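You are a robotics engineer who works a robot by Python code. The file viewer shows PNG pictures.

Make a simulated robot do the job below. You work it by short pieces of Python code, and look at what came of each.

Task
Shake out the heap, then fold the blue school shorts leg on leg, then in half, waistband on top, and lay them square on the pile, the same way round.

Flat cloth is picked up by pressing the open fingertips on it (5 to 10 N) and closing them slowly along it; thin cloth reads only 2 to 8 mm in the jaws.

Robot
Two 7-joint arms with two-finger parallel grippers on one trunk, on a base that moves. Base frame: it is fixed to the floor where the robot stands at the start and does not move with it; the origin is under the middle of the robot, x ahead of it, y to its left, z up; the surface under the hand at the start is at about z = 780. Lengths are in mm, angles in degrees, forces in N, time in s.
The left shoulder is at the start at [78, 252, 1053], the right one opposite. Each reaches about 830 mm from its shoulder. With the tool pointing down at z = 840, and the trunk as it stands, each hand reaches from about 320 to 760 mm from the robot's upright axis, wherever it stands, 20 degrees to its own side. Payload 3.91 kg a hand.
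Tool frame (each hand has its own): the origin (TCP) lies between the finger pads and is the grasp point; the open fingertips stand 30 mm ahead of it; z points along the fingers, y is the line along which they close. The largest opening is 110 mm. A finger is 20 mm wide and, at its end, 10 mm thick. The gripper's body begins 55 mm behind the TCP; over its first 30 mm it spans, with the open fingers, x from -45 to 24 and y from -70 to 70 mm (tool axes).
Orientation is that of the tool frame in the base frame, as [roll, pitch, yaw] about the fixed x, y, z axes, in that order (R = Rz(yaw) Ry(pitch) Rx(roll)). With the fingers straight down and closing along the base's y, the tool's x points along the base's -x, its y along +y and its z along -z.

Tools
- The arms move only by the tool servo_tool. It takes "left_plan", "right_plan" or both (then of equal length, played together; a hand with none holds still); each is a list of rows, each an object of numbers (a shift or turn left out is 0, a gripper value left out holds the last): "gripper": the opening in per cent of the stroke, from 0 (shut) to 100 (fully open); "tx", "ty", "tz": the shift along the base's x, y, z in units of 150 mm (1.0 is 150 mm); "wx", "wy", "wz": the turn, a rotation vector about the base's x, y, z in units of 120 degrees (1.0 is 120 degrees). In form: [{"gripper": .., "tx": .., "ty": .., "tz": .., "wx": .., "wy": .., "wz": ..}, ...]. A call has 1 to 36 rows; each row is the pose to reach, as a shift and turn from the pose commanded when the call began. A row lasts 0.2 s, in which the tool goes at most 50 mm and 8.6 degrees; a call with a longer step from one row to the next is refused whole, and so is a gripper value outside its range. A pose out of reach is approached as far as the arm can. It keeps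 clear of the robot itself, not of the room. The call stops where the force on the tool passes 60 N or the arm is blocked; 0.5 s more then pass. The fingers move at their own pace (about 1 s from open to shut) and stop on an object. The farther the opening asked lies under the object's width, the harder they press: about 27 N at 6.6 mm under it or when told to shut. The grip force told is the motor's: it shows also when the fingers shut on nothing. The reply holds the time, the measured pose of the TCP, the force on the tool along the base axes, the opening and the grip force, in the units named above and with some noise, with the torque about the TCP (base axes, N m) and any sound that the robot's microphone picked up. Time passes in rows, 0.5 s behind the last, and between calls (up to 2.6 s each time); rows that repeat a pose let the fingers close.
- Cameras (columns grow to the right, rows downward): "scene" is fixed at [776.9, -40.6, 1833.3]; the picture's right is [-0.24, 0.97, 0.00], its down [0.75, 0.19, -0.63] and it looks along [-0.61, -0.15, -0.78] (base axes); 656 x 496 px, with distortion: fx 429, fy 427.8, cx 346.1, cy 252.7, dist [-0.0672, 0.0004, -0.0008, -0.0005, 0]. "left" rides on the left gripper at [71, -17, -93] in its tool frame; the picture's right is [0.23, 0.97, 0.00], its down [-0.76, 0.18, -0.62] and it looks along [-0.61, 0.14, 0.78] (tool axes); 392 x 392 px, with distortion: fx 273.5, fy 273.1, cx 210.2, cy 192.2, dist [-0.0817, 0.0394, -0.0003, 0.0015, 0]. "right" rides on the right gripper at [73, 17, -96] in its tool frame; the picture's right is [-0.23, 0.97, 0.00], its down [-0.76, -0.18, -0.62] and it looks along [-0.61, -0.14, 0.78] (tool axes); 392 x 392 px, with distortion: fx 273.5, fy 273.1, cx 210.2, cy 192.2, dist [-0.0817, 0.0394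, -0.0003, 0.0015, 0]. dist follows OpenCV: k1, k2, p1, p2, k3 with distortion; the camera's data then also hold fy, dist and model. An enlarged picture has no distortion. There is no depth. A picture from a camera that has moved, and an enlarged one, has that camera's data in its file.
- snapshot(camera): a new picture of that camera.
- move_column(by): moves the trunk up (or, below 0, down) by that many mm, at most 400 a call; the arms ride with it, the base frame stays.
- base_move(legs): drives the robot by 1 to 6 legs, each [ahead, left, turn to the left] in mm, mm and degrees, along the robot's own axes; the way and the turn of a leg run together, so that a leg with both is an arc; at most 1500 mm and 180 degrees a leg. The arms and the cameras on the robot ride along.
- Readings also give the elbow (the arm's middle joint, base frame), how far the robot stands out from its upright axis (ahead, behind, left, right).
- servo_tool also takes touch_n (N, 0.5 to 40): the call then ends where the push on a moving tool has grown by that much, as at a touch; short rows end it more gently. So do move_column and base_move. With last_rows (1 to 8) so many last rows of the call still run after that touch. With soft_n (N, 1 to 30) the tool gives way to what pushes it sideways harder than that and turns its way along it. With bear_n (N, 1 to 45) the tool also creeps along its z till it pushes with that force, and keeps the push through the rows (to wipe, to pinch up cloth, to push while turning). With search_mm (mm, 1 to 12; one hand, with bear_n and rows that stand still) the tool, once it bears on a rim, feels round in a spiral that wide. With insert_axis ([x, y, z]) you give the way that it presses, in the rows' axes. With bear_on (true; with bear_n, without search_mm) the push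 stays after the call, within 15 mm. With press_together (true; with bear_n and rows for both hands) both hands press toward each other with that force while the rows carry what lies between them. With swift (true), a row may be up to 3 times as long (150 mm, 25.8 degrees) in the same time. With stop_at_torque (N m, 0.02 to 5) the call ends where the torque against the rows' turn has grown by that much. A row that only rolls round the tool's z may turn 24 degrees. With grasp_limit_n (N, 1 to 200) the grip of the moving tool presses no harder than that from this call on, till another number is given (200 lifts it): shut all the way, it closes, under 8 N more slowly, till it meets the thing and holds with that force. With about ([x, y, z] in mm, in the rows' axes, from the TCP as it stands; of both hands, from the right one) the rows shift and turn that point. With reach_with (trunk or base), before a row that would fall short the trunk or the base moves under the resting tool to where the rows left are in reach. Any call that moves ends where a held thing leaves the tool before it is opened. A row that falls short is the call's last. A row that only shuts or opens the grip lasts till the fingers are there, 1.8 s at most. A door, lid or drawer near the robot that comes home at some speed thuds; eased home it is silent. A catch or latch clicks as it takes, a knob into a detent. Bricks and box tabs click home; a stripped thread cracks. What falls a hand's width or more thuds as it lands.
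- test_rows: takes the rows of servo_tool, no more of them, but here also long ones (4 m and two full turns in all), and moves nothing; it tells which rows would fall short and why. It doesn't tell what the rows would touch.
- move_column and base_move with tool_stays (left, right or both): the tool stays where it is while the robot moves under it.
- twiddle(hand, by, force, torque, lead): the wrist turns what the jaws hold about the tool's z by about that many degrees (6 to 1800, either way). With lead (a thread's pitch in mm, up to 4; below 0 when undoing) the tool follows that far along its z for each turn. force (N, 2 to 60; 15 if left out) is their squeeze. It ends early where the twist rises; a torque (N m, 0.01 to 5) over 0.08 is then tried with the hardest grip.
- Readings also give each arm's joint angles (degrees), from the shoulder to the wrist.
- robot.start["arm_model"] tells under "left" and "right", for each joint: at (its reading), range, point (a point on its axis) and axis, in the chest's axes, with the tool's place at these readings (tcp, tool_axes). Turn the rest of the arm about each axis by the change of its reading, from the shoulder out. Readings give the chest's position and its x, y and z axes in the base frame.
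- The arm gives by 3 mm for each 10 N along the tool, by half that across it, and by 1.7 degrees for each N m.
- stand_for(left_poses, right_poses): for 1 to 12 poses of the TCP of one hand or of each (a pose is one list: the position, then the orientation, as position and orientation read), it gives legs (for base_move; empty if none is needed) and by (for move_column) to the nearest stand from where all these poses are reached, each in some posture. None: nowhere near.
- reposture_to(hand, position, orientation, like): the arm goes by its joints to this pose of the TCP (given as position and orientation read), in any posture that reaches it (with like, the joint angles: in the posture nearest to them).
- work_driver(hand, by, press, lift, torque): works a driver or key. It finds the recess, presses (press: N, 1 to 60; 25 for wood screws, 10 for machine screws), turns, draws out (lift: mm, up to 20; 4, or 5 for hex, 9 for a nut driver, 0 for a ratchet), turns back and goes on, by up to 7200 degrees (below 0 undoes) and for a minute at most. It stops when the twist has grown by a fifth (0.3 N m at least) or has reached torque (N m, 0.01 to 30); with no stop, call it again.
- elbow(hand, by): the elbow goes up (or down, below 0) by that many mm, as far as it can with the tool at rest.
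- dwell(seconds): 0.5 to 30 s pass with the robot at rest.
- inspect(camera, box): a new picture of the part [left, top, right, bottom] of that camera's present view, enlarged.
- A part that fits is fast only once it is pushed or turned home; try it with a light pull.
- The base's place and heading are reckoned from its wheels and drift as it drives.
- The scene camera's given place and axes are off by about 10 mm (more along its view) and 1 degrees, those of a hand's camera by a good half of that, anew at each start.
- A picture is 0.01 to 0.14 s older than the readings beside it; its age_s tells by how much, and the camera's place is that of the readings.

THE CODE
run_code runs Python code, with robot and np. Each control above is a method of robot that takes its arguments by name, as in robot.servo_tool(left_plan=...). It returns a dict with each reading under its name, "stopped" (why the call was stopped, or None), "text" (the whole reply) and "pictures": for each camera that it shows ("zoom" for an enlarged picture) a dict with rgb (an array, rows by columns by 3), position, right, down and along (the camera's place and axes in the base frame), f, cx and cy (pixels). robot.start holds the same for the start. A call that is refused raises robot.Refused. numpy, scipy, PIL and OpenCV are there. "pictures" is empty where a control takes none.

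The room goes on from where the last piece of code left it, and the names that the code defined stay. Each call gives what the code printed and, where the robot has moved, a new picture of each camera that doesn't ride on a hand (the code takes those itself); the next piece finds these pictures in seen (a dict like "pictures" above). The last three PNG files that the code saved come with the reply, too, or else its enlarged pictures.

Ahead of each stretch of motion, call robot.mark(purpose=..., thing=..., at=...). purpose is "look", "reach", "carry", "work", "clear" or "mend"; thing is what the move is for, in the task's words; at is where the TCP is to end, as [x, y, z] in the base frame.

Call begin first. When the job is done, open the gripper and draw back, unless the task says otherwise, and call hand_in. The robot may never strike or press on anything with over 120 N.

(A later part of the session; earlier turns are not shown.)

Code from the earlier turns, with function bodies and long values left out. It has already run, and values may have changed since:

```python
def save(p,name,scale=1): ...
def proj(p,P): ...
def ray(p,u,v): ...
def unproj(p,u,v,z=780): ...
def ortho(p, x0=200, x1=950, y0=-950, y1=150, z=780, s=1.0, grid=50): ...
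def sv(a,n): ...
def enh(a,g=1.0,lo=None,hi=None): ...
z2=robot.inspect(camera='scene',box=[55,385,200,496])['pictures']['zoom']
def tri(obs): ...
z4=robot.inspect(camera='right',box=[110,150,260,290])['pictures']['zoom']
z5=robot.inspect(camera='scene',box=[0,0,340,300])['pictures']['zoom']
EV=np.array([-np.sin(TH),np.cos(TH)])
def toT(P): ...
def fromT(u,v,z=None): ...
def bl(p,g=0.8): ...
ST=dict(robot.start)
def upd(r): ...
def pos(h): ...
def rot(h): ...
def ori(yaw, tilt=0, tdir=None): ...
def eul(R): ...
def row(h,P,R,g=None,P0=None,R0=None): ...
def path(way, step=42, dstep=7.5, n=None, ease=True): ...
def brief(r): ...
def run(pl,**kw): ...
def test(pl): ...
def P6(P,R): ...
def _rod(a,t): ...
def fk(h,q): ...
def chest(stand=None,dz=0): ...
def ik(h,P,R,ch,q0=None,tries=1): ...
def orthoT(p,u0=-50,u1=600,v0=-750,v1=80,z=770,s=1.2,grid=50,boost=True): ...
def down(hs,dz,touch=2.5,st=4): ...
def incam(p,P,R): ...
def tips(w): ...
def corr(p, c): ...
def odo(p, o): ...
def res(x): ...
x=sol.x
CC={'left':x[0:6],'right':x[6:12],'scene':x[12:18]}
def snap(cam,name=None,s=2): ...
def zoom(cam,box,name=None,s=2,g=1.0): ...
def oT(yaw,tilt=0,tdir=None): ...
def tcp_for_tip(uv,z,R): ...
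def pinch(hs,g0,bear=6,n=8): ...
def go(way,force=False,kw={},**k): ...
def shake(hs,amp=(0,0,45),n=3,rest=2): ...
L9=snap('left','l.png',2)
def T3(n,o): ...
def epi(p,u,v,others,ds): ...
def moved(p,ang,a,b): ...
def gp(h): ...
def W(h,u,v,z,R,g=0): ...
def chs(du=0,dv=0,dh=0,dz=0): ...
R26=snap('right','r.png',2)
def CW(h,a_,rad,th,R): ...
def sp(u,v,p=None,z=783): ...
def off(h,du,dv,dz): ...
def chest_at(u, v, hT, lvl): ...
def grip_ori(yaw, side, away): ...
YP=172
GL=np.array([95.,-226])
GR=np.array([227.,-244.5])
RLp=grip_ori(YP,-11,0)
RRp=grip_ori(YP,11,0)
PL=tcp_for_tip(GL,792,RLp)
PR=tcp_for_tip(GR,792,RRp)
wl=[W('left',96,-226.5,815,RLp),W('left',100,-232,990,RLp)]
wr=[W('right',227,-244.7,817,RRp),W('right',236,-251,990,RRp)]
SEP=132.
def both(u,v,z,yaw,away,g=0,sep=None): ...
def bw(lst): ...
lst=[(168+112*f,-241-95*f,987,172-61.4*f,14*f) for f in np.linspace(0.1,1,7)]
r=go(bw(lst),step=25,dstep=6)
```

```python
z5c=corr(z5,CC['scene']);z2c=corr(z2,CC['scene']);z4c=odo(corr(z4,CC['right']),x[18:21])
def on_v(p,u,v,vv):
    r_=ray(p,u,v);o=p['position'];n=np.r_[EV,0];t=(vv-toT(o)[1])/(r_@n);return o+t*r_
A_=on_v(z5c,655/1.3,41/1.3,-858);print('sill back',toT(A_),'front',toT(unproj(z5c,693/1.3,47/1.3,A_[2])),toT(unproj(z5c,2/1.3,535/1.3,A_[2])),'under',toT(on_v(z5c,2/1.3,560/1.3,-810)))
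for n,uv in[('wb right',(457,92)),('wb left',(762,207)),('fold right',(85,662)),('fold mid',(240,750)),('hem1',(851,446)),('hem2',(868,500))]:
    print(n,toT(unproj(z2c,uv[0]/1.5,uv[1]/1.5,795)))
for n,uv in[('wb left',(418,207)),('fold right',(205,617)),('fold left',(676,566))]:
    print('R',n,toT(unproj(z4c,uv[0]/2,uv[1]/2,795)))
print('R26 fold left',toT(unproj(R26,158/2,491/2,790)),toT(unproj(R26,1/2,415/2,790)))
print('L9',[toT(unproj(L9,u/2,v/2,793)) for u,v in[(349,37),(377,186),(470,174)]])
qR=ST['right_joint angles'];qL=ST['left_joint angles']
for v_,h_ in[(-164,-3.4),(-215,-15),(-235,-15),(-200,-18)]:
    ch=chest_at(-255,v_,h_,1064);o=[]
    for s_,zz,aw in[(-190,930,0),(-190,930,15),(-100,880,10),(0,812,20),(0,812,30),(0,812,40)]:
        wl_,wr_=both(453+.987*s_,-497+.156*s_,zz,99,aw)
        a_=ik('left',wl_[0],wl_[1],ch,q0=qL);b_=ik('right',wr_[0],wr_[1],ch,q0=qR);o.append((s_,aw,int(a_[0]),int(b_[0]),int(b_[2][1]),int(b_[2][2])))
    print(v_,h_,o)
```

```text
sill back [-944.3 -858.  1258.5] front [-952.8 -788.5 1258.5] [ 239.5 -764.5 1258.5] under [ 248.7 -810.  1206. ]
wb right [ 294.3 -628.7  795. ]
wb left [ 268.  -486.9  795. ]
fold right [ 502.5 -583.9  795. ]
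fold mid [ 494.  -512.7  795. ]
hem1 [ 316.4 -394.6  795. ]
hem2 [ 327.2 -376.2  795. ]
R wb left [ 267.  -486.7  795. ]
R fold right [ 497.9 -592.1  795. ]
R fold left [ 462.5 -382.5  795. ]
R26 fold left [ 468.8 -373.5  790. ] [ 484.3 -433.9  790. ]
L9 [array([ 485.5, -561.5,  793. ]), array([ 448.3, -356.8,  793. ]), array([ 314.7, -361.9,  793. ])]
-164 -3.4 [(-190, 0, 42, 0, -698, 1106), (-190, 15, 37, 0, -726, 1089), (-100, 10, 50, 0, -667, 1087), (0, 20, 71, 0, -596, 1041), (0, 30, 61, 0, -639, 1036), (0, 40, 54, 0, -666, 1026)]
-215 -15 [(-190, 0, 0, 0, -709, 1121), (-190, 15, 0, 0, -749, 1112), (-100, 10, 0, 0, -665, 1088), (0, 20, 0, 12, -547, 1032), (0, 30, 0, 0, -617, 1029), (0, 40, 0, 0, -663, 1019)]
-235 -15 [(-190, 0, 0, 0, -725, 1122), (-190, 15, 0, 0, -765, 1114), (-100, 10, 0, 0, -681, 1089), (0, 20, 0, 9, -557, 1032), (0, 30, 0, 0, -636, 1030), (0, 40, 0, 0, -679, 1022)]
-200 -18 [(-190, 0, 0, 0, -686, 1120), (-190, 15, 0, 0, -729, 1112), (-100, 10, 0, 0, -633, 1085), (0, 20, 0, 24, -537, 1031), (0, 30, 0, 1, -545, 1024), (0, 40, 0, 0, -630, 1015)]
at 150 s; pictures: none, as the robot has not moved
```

```python
robot.mark(purpose='carry',thing='folded shorts to the pile',at=list(pos('right')))
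r=upd(robot.move_column(by=-150,tool_stays='both'));brief(r);print(r['chest position'],r['stands out'],toT(r['robot x, y, heading'][:2]),r['robot x, y, heading'])
print(toT(gp('left')),toT(gp('right')),np.linalg.norm(gp('left')-gp('right')))
```

```text
t 152.3 stopped None
left [ 596.9 -344.4 1016.8] T [ 246.7 -271.9 1016.8] o [-165.9, -10.6, -86.4] F [0.1, -1.2, -0.7] w 9.2 g 24.1 elb [ 168.8   46.2 1130. ] q [134.7, 2.6, -79.1, 87.7, -95.1, 96.0, 17.6]
right [ 615.7 -487.5 1016.6] T [ 300.3 -405.9 1016.6] o [-165.7, 10.5, -81.0] F [0.0, 1.5, -0.8] w 7.8 g 23.0 elb [  38.2 -651.9 1144. ] q [143.6, 45.3, -95.2, 94.1, 109.5, -81.4, -66.2]
  > stops so far: 1
[200.9, -137.9, 1066.2] [620.0, 310.0, 310.0, 540.0] [-250.5 -164.4] [141.7, -117.4, -17.7]
[ 255.3 -274.7  988.2] [ 305.  -398.1  988. ] 133.00332479856047
at 152 s; pictures: scene
```

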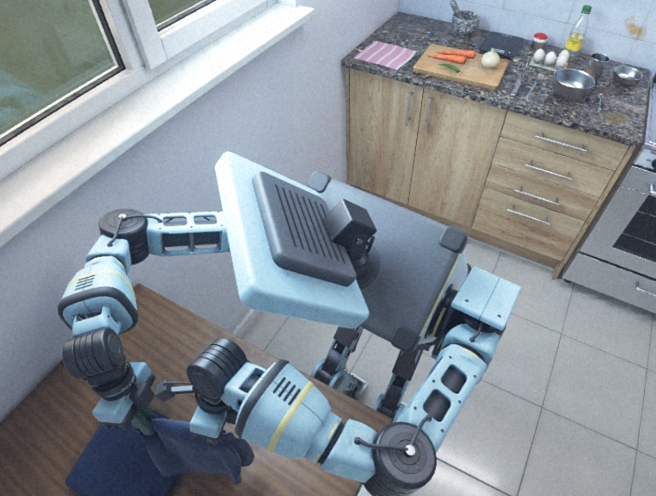

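```python
r=upd(robot.elbow(hand='right',by=-55));brief(r)
robot.mark(purpose='carry',thing='folded shorts to the pile',at=list(fromT(235,-552,1016)))
r=upd(robot.base_move(legs=[[-2,-42,-11.6]]));brief(r);print(toT(r['robot x, y, heading'][:2]),r['robot x, y, heading'])
print(toT(gp('left')),toT(gp('right')),np.linalg.norm(gp('left')-gp('right')))
R36=snap('right','r.png',2);L36=snap('left','l.png',2)
s29=zoom('scene',[40,320,260,496],'z2.png',1.6)
```

```text
t 154.1 stopped None
left [ 597.3 -344.3 1015.6] T [ 247.1 -271.7 1015.6] o [-166.0, -10.5, -86.4] F [0.3, -0.9, -0.7] w 9.2 g 23.6 elb [ 168.9   46.2 1129.1] q [134.7, 2.6, -79.2, 87.7, -95.0, 96.0, 17.6]
right [ 615.8 -487.7 1015.4] T [ 300.4 -406.1 1015.4] o [-165.9, 10.5, -81.2] F [0.2, 0.9, -0.3] w 7.8 g 23.0 elb [  56.2 -649.5 1088. ] q [128.1, 44.1, -73.1, 94.1, 99.0, -93.0, -63.1]
  > stops so far: 1
t 155.8 stopped None
left [ 524.6 -468.7 1015.5] T [ 207.3 -410.2 1015.5] o [-165.9, -10.5, -97.9] F [-0.2, -0.8, -0.7] w 9.2 g 23.3 elb [ 194.3  -82.7 1128.9] q [134.7, 2.6, -79.2, 87.8, -95.0, 96.0, 17.6]
right [ 514.5 -612.7 1015.3] T [ 233.1 -552.2 1015.3] o [-165.8, 10.5, -92.6] F [0.2, 1.0, -0.3] w 7.8 g 23.0 elb [ -53.5 -741.2 1088. ] q [128.2, 44.1, -73.2, 94.1, 99.0, -92.9, -63.2]
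  > stops so far: 1
[-254.3 -206. ] [127.7, -156.8, -29.5]
[ 215.2 -414.7  986.9] [ 239.3 -545.5  986.7] 133.08875889345873
at 157 s; pictures: scene, r.png, l.png, z2.png
```

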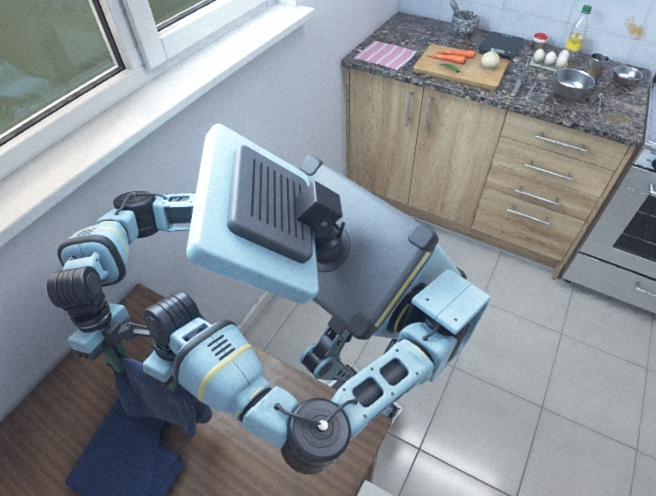

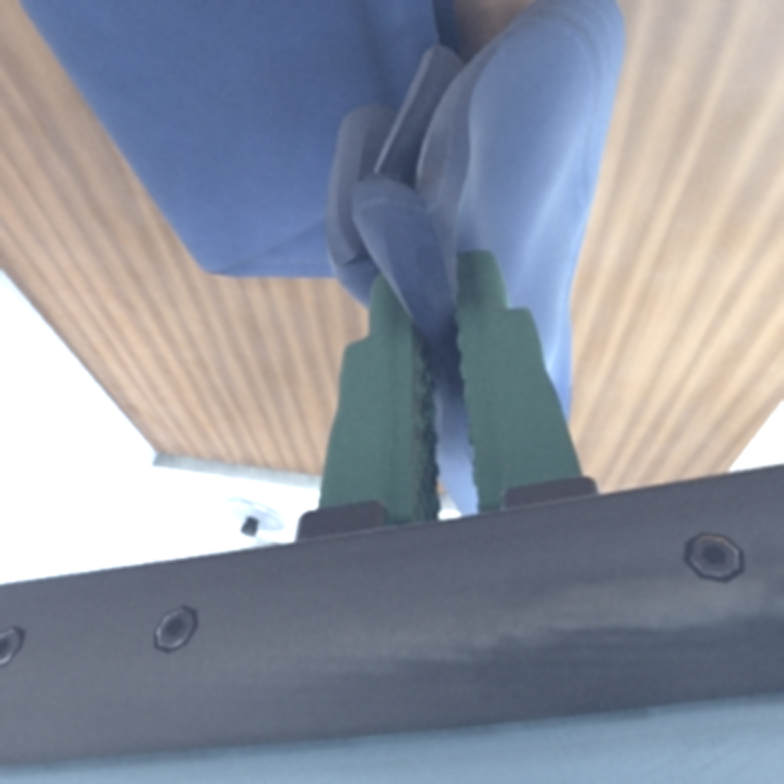

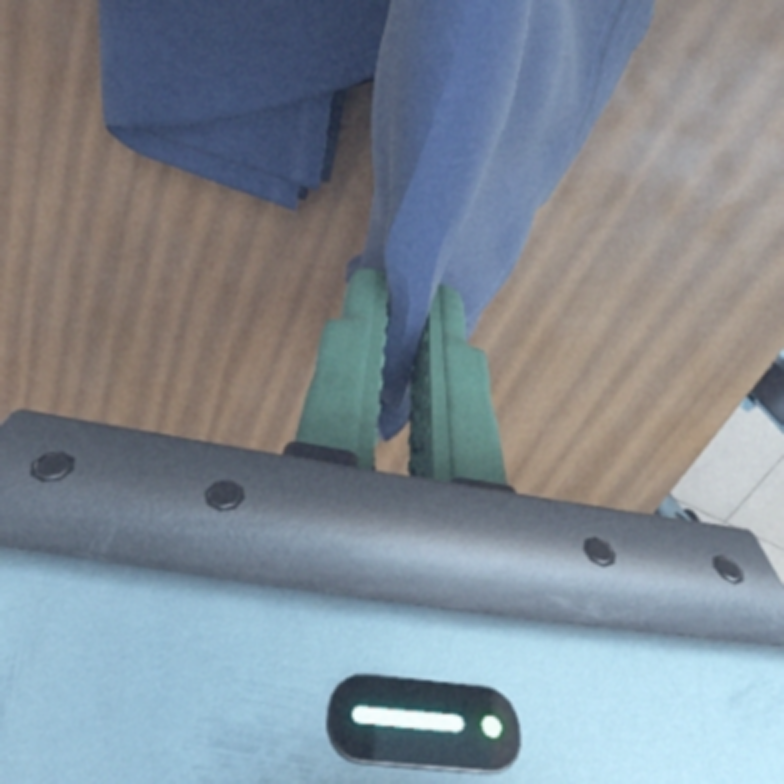

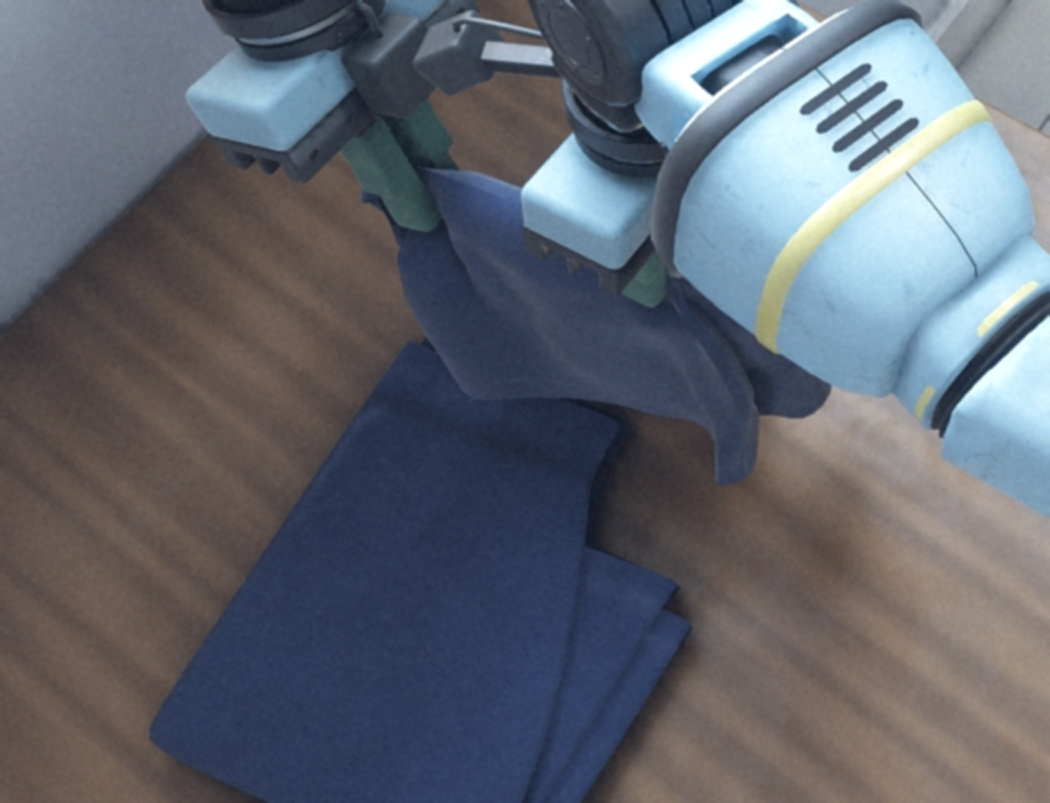

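```python
PO=np.array([294.,-629]);pm=np.array([np.cos(np.radians(10.5)),np.sin(np.radians(10.5))]);pf=np.array([-pm[1],pm[0]])
def toP(X):
    t=toT(X);d=t[:2]-PO;return np.round(np.r_[d@pm,d@pf,t[2]],1)
def TP(n,o):
    X,e=tri(o);print(n,'pile frame',toP(X),e);return X
TP('fold left',[(L36,107/2,127/2),(R36,205/2,272/2),(R26,158/2,491/2)])
TP('hem2',[(L36,297/2,209/2),(s29,690/1.6,628/1.6)])
TP('hem1',[(L36,322/2,183/2),(s29,678/1.6,586/1.6)])
for zz in(790,797):
  print(zz,'L',[toP(unproj(L36,u/2,v/2,zz)) for u,v in[(100,2),(107,127),(297,209)]],'R',[toP(unproj(R36,u/2,v/2,zz)) for u,v in[(20,2),(205,272),(434,2)]],'S',[toP(unproj(s29,u/1.6,v/1.6,zz)) for u,v in[(150,735),(690,628),(406,343)]])
TP('upper inner hem',[(s29,470/1.6,395/1.6),(R36,352/2,112/2)])
TP('outer hem',[(s29,725/1.6,484/1.6),(L36,350/2,262/2)])
print('grips',toP(gp('left')),toP(gp('right')))
print('waist end',[toP(unproj(R36,590/2,2/2,zz)) for zz in(810,830)],'lower inner hem',[toP(unproj(R36,440/2,47/2,zz)) for zz in(830,850)])
```

```text
fold left pile frame [221.2 224.6 782.1] [6.5 1.5 5. ]
hem2 pile frame [ 75.9 245.8 792. ] [6.4 6.4]
hem1 pile frame [ 60.8 226.9 791. ] [5.2 5.2]
790 L [array([210.7, 156.7, 790. ]), array([208.9, 227. , 790. ]), array([ 71.1, 249.7, 790. ])] R [array([215.2,  27.6, 790. ]), array([214.8, 218.1, 790. ]), array([ -8.4,  77.8, 790. ])] S [array([213.7,   2.3, 790. ]), array([ 80.6, 240.7, 790. ]), array([  0.6,  -3.8, 790. ])]
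797 L [array([205.2, 157. , 797. ]), array([203.4, 226. , 797. ]), array([ 68.4, 248.2, 797. ])] R [array([208.4,  27.2, 797. ]), array([208. , 213.1, 797. ]), array([-10. ,  76.2, 797. ])] S [array([213.4,   6.8, 797. ]), array([ 81.3, 243.7, 797. ]), array([  1.8,   0.8, 797. ])]
upper inner hem pile frame [ 23.1  93.6 858.9] [2. 2.]
outer hem pile frame [ 16.9 251.9 859.9] [5.2 5.2]
grips [-38.4 225.1 986.9] [-38.6  92.1 986.7]
waist end [array([-79.1,  86.8, 810. ]), array([-78.9,  80.9, 830. ])] lower inner hem [array([-16. ,  85.6, 830. ]), array([-20.6,  79.4, 850. ])]
at 157 s; pictures: none, as the robot has not moved
```

```python
def PB(m,f,z,away,g=0):
    p=PO+m*pm+f*pf;return (p[0],p[1],z,100.5,away,g)
FM=107
lay=[PB(-48,130,965,0),PB(-50,FM,925,-14),PB(-18,FM,903,-12),PB(42,FM,893,-2),PB(110,FM,868,12),PB(160,FM,843,24),PB(183,FM,826,31)]
w=bw(lay);ch=chest();qL=ST['left_joint angles'];qR=ST['right_joint angles']
for a_,b_ in zip(w['left'],w['right']):
    e1,qL,_=ik('left',a_[0],a_[1],ch,q0=qL);e2,qR,el=ik('right',b_[0],b_[1],ch,q0=qR);print(int(e1),qL,int(e2),qR,el)
pl=path(w,step=16,dstep=4.5);print(len(pl['left_plan']));_=test(pl)
```

```text
0 [130.  -1. -76.  76. -89.  94.  14.] 0 [ 128.   39.  -77.   81.  103. -104.  -70.] [ -31.2 -723.6 1088.2]
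0 [123.  -5. -74.  63. -84.  92.   6.] 0 [ 127.   32.  -83.   65.  103. -112.  -77.] [  -0.5 -694.7 1080.9]
0 [122.  -5. -76.  59. -86.  91.   1.] 0 [ 126.   27.  -84.   57.  101. -109.  -82.] [  18.4 -672.7 1073.6]
0 [124.  -5. -80.  53. -92.  88.  -6.] 0 [125.  21. -83.  47.  98. -99. -89.] [  37.4 -645.  1072.2]
0 [ 124.   -5.  -86.   50. -101.   80.  -10.] 0 [122.  17. -82.  39.  95. -84. -95.] [  50.5 -622.5 1056.4]
0 [ 122.   -6.  -93.   48. -110.   73.  -10.] 0 [ 118.   14.  -79.   34.   94.  -70. -101.] [  56.7 -608.3 1035.6]
0 [ 121.   -6.  -97.   47. -116.   68.   -7.] 0 [ 115.   14.  -77.   33.   94.  -61. -105.] [  56.5 -605.5 1018.7]
23
every row is in reach
at 161 s; pictures: scene
```

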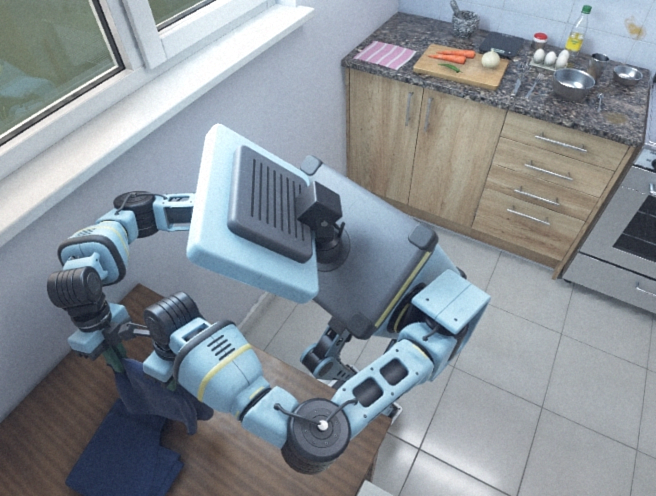

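```python
w=bw(lay[:4])
robot.mark(purpose='carry',thing='folded shorts onto the pile',at=list(bw(lay)['right'][-1][0]))
r=go(w,step=16,dstep=4.5)
R37=snap('right','r.png',2);L37=snap('left','l.png',2)
s30=zoom('scene',[40,320,260,496],'z2.png',1.6)
```

```text
t 164.3 stopped None
left [ 609.2 -526.1  922.4] T [ 303.5 -444.9  922.4] o [177.9, -11.1, -93.4] F [0.0, -0.3, -0.4] w 9.2 g 23.6 elb [ 186.9 -125.8 1064.9] q [123.8, -4.8, -79.8, 53.5, -92.0, 88.0, -5.9]
right [ 600.1 -669.2  921.8] T [ 330.  -585.8  921.8] o [177.9, 10.7, -94.0] F [0.4, 0.6, -0.3] w 7.8 g 22.9 elb [  37.2 -644.5 1080.1] q [127.3, 21.4, -88.4, 46.8, 101.7, -97.3, -89.0]
  > left joints allow a turn about the tool's z of: [160.0, -180.0]
  > right joints allow a turn about the tool's z of: [260.0, -80.0]
  > stops so far: 1
at 164 s; pictures: scene, r.png, l.png, z2.png
```

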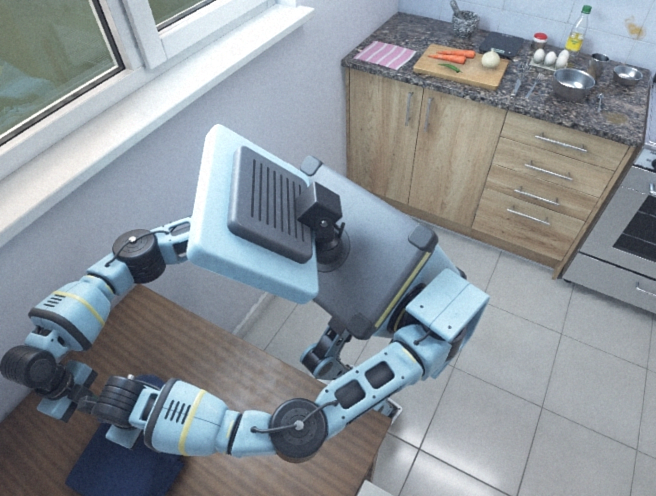

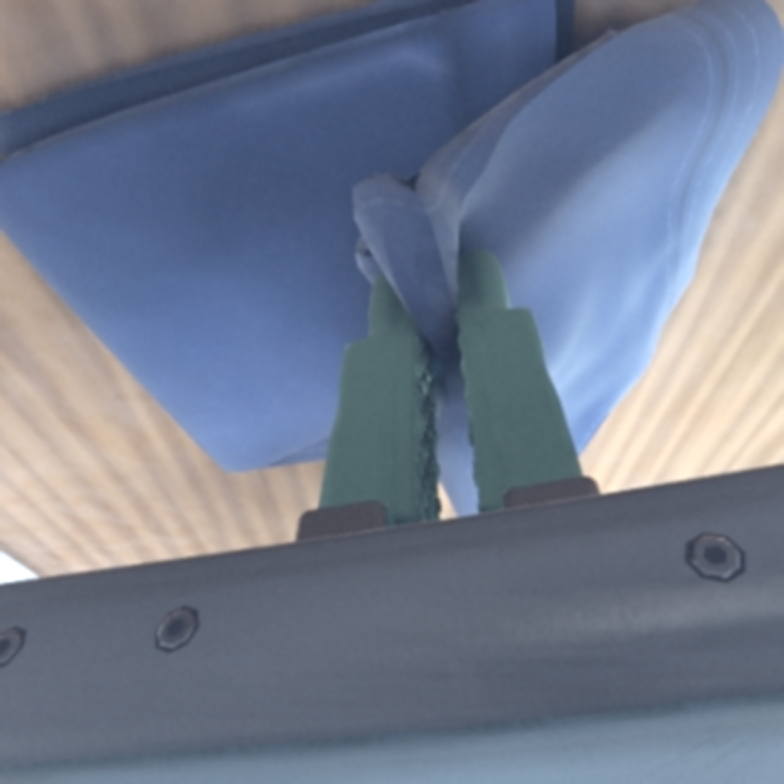

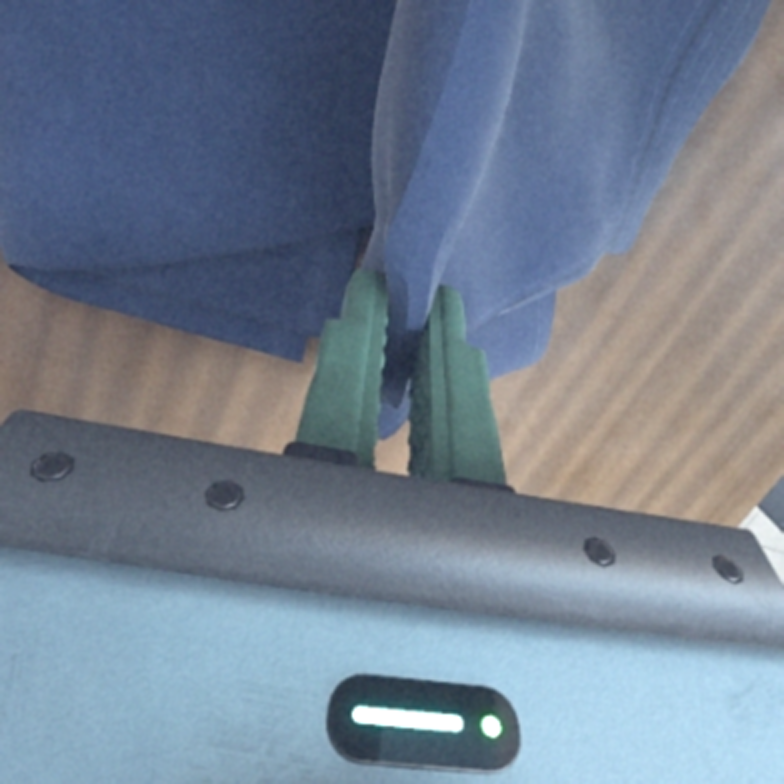

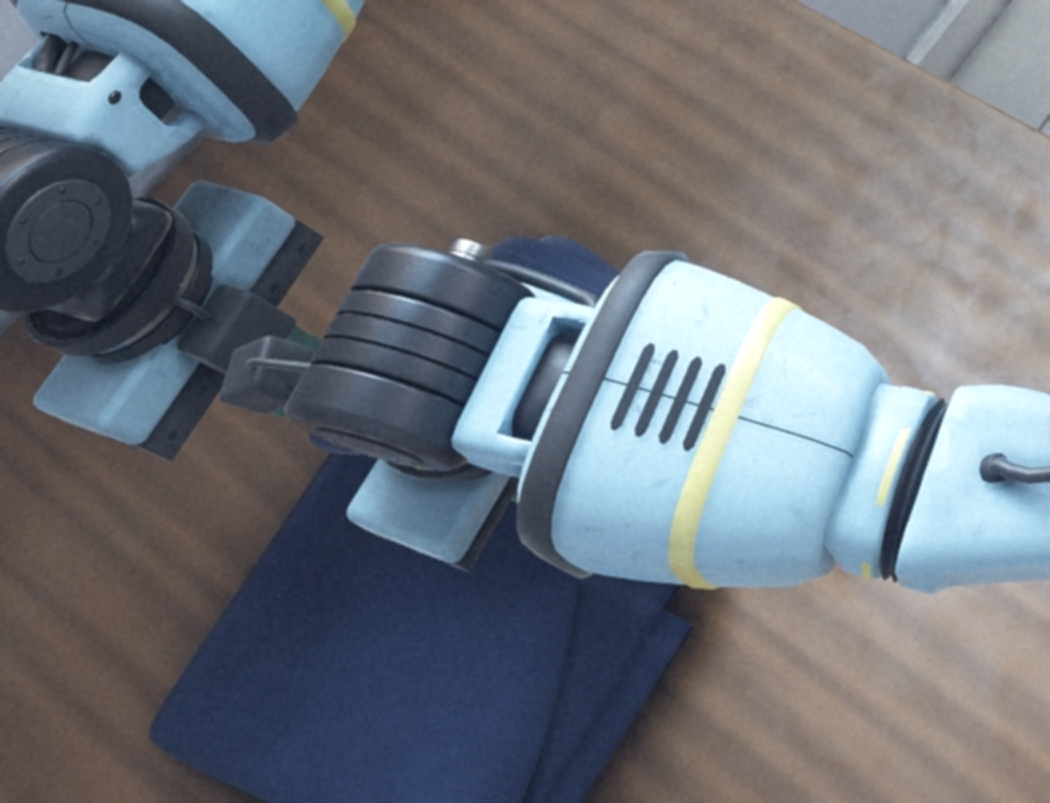

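```python
for zz in(795,800):
    print(zz,'pile right edge',[toP(unproj(R37,u/2,v/2,zz)) for u,v in[(8,158),(200,90),(440,12),(556,2)]],'fold',[toP(unproj(R37,u/2,v/2,zz)) for u,v in[(5,240),(228,470)]])
print('my straight side',[toP(unproj(R37,u/2,v/2,zz)) for u,v,zz in[(610,33,800),(700,3,795),(770,8,795),(500,108,830)]])
print('my left side',[toP(unproj(L37,u/2,v/2,zz)) for u,v,zz in[(545,358,785),(628,252,800),(590,272,815)]],'pile',[toP(unproj(L37,u/2,v/2,792)) for u,v in[(10,265),(303,362)]])
lay2=[PB(110,FM,868,10),PB(160,FM,845,20),PB(180,FM,830,25)]
r=go(bw(lay2),step=14,dstep=4)
R38=snap('right','r.png',2);L38=snap('left','l.png',2)
s31=zoom('scene',[40,350,260,496],'z2.png',1.6)
```

```text
795 pile right edge [array([186.1,   9.6, 795. ]), array([107.7,   7.9, 795. ]), array([ 22.7,   6.7, 795. ]), array([-14.9,  13.2, 795. ])] fold [array([212.8,  37.6, 795. ]), array([208.4, 220.9, 795. ])]
800 pile right edge [array([182.3,   8.2, 800. ]), array([106. ,   6.6, 800. ]), array([ 23. ,   5.4, 800. ]), array([-13.7,  11.8, 800. ])] fold [array([208.5,  35.6, 800. ]), array([204.3, 214.4, 800. ])]
my straight side [array([-31.1,  25.2, 800. ]), array([-63. ,  25.3, 795. ]), array([-87.6,  32.9, 795. ]), array([ 12.4,  27.4, 830. ])]
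my left side [array([-55.1, 224.9, 785. ]), array([-68.7, 158.6, 800. ]), array([-46.9, 168.6, 815. ])] pile [array([205.5, 225.2, 792. ]), array([ 69.5, 248.5, 792. ])]
NOT RUN: right hand would fall short: row 11, 12 (row 11: the arm is stretched; short by 4.0 mm and 1.0 degrees; the last pose is in reach with the trunk moved by -50.0 mm; with reach_with the robot looks for a place from which the rows are in reach)
at 164 s; pictures: scene, r.png, l.png, z2.png
```

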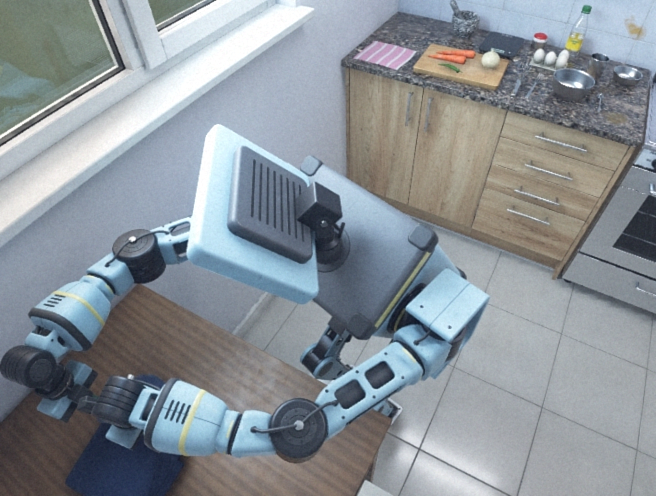

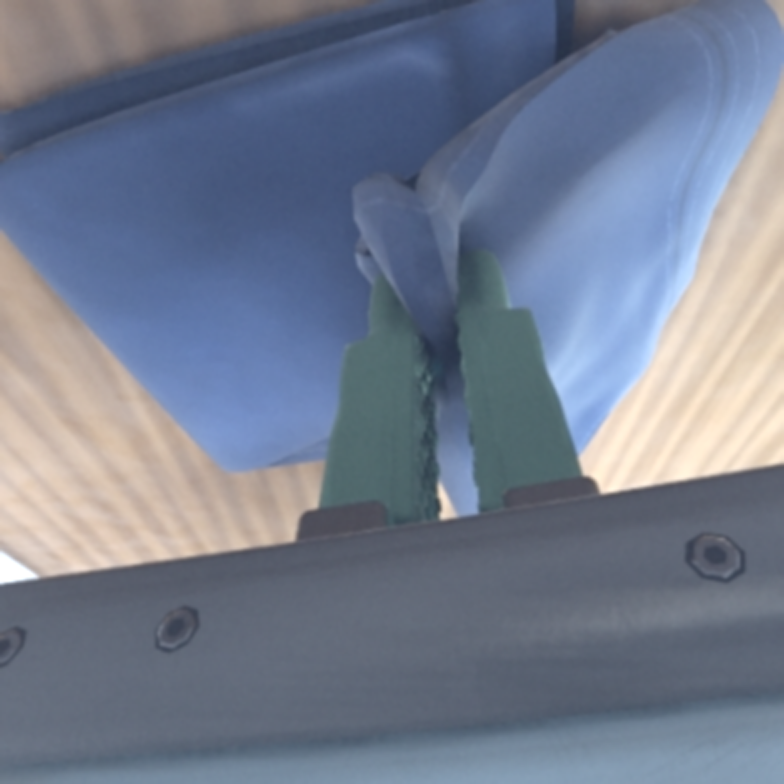

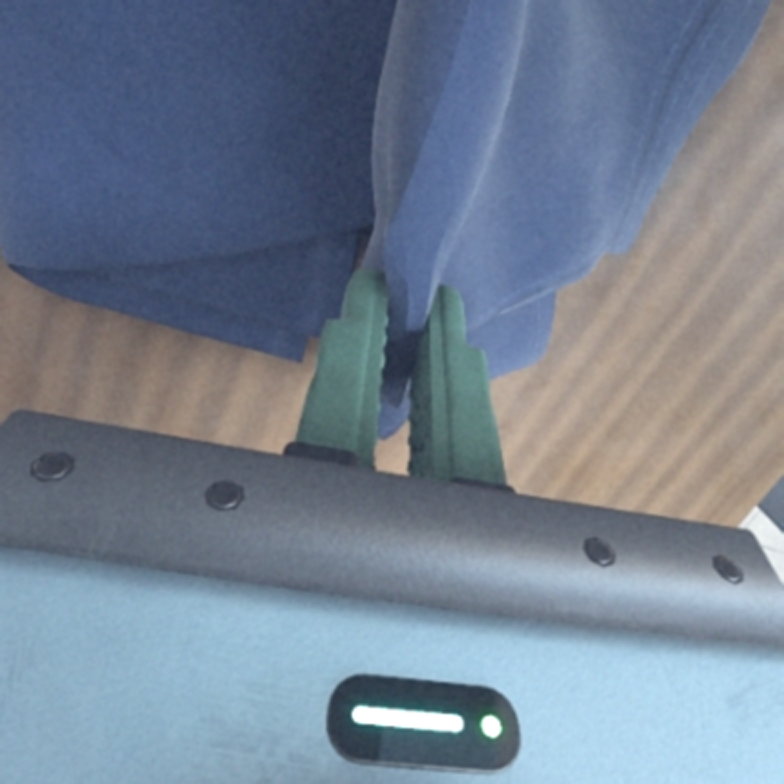

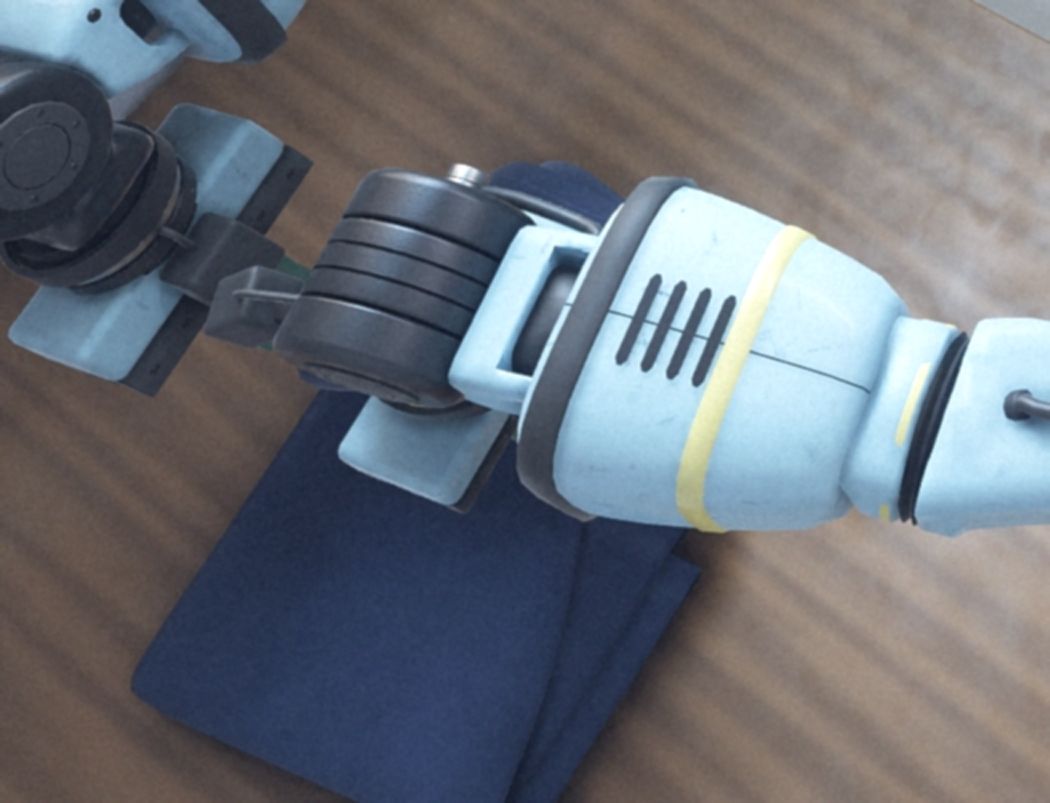

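```python
FM=104
lay2=[PB(110,FM,868,13),PB(160,FM,845,25),PB(181,FM,830,31)]
r=go(bw(lay2),step=14,dstep=4)
R38=snap('right','r.png',2);L38=snap('left','l.png',2)
s31=zoom('scene',[40,350,260,496],'z2.png',1.6)
```

```text
t 167.1 stopped None
left [ 730.7 -538.1  855.8] T [ 424.2 -426.5  855.8] o [-148.3, -9.5, -99.5] F [-1.0, -0.6, 1.0] w 9.2 g 23.4 elb [ 181.8 -135.2 1041.9] q [121.2, -6.6, -96.2, 46.6, -116.7, 68.6, -7.2]
right [ 720.5 -681.6  857.5] T [ 449.8 -568.1  857.5] o [-148.3, 9.6, -88.1] F [-1.8, 0.2, 3.2] w 7.8 g 22.6 elb [  53.  -612.7 1025.1] q [117.0, 15.2, -81.8, 34.6, 98.1, -60.4, -104.0]
  > left joints allow a turn about the tool's z of: [160.0, -190.0]
  > right joints allow a turn about the tool's z of: [280.0, -60.0]
  > stops so far: 1
at 167 s; pictures: scene, r.png, l.png, z2.png
```

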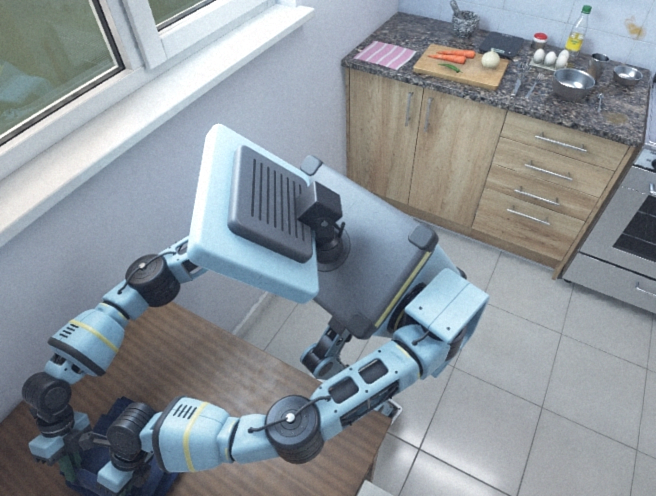

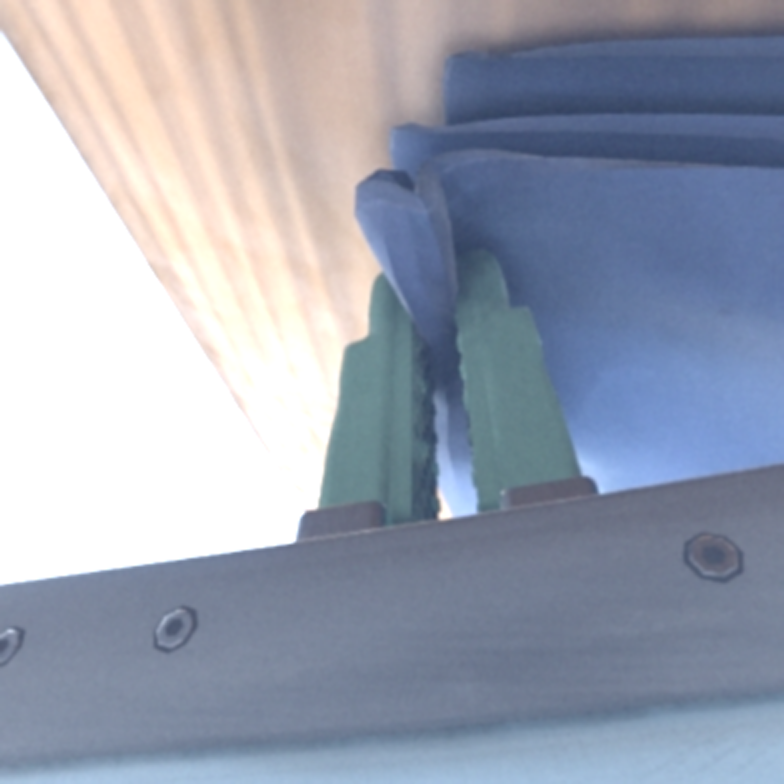

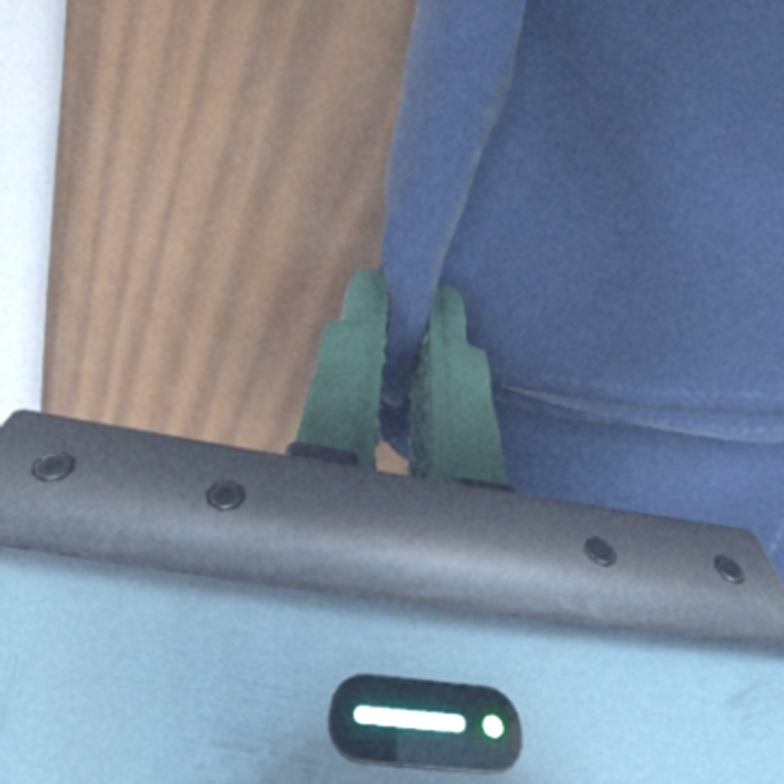

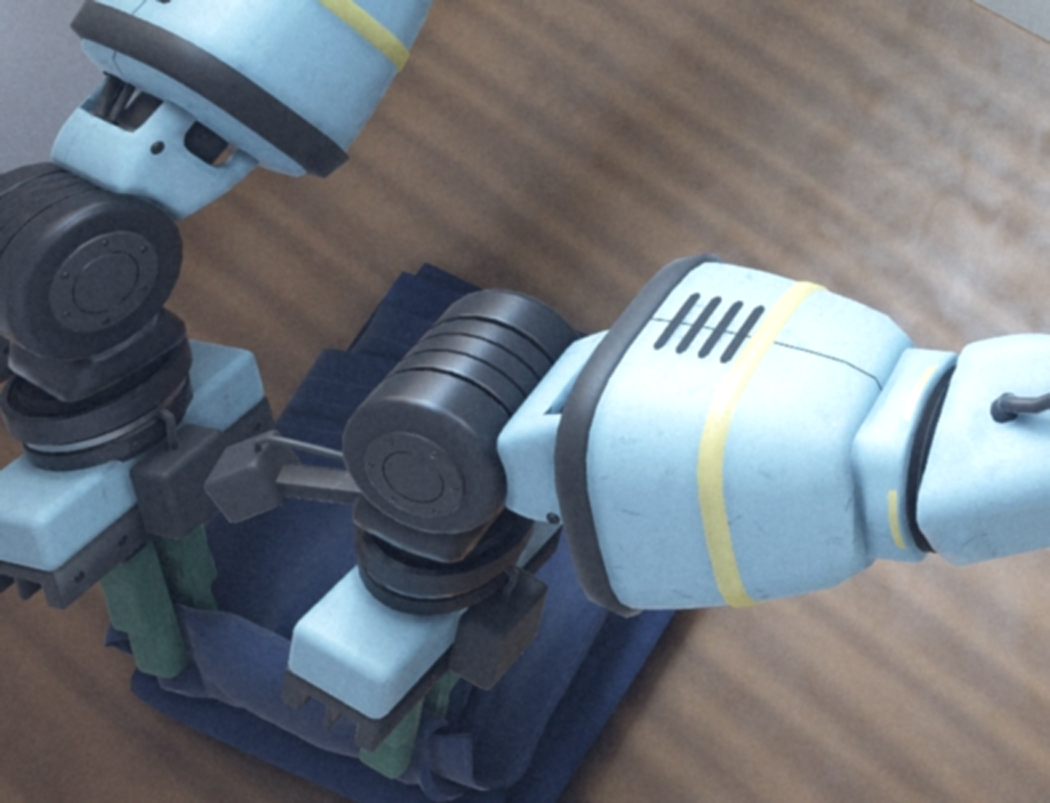

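```python
s32=zoom('scene',[50,385,200,496],'z2.png',1.6)
for n,uv,zs in[('pile wb right',(402,272),(795,810)),('pile fold right',(131,686),(795,805)),('my wb corner',(322,352),(820,835)),('my wb back',(352,350),(820,835)),('my fold low',(160,690),(815,)),('my fold left',(470,798),(815,))]:
    print(n,[toP(unproj(s31,uv[0]/1.6,uv[1]/1.6,zz)) for zz in zs])
TP('pile fold right',[(s31,131/1.6,686/1.6),(R38,393/2,130/2)])
print('R38 upper pair edge',[toP(unproj(R38,u/2,v/2,800)) for u,v in[(393,130),(600,116),(780,116)]],'mine',[toP(unproj(R38,u/2,v/2,822)) for u,v in[(470,150),(600,160),(780,168)]])
print('grips',toP(gp('left')),toP(gp('right')))
```

```text
pile wb right [array([  0.4,  -0.2, 795. ]), array([  2.9,   9.5, 810. ])]
pile fold right [array([213.5,   5.6, 795. ]), array([213.2,  12.1, 805. ])]
my wb corner [array([ 53.8,   3.3, 820. ]), array([ 55.6,  13.2, 835. ])]
my wb back [array([ 47.9,  17.8, 820. ]), array([ 49.7,  27.5, 835. ])]
my fold low [array([209.7,  33. , 815. ])]
my fold left [array([199.5, 202.5, 815. ])]
pile fold right pile frame [209.2  11.3 798.1] [5.2 5.2]
R38 upper pair edge [array([202.3,  11.8, 800. ]), array([147.9,   8.1, 800. ]), array([114.1,   7.7, 800. ])] mine [array([168.5,   4.4, 822. ]), array([142. ,   5.5, 822. ]), array([112.6,   5.4, 822. ])]
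grips [180.2 169.6 830.6] [179.5  37.3 832.3]
at 167 s; pictures: z2.png
```

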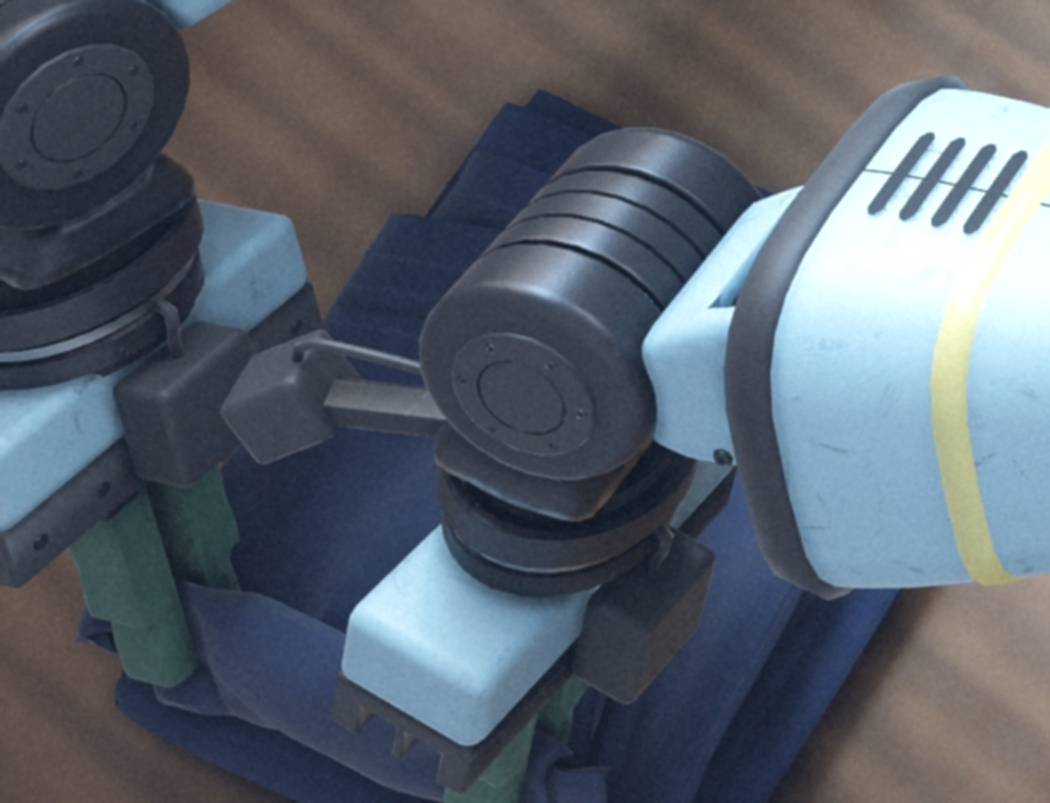

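```python
def offP(h,dm,df,dz): return off(h,*(dm*pm+df*pf),dz)
seq=[(0,2,15,31),(3,7,28,31),(9,15,40,31),(11,30,40,32),(4,52,40,32),(-20,80,50,30),(-55,102,62,24),(-90,114,75,18),(-110,118,85,13)]
rl=[row('left',offP('left',dm,max(0,-dm)*0.55,dz),grip_ori(100.5,-11,aw),g) for dm,dz,g,aw in seq]
rr=[row('right',offP('right',dm,0,dz),grip_ori(100.5,11,aw),g) for dm,dz,g,aw in seq]
pl=dict(left_plan=rl,right_plan=rr);t=robot.test_rows(**pl)['text'];print(t)
print(ik('right',offP('right',-110,0,118),grip_ori(100.5,11,13),chest()))
if 'every row' in t:
    robot.mark(purpose='clear',thing='folded shorts on the pile',at=list(offP('right',-110,0,118)))
    r=run(pl)
    R39=snap('right','r.png',2);L39=snap('left','l.png',2)
    s33=zoom('scene',[50,385,200,496],'z2.png',1.6)
```

```text
every row is in reach
(np.float64(0.0019691947894773113), array([131.,  29., -85.,  59., 102., -87., -86.]), array([   8.1, -681.2, 1098.7]))
t 170.2 stopped None
left [ 625.9 -470.3  973.3] T [ 305.9 -386.7  973.3] o [-166.9, -10.4, -96.3] F [0.2, 0.0, 0.0] w 93.8 g 0.1 elb [ 205.2  -60.1 1103.9] q [130.4, 6.9, -83.3, 76.5, -98.0, 89.6, 3.7]
right [ 612.5 -673.1  973.4] T [ 343.  -586.6  973.4] o [-166.6, 10.8, -91.4] F [0.5, 0.2, 0.2] w 93.8 g 0.0 elb [   9.3 -680.8 1096.2] q [129.8, 29.1, -84.5, 59.2, 100.7, -87.0, -85.6]
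  > left joints allow a turn about the tool's z of: [170.0, -170.0]
  > right joints allow a turn about the tool's z of: [260.0, -80.0]
  > stops so far: 1
at 170 s; pictures: scene, r.png, l.png, z2.png
```

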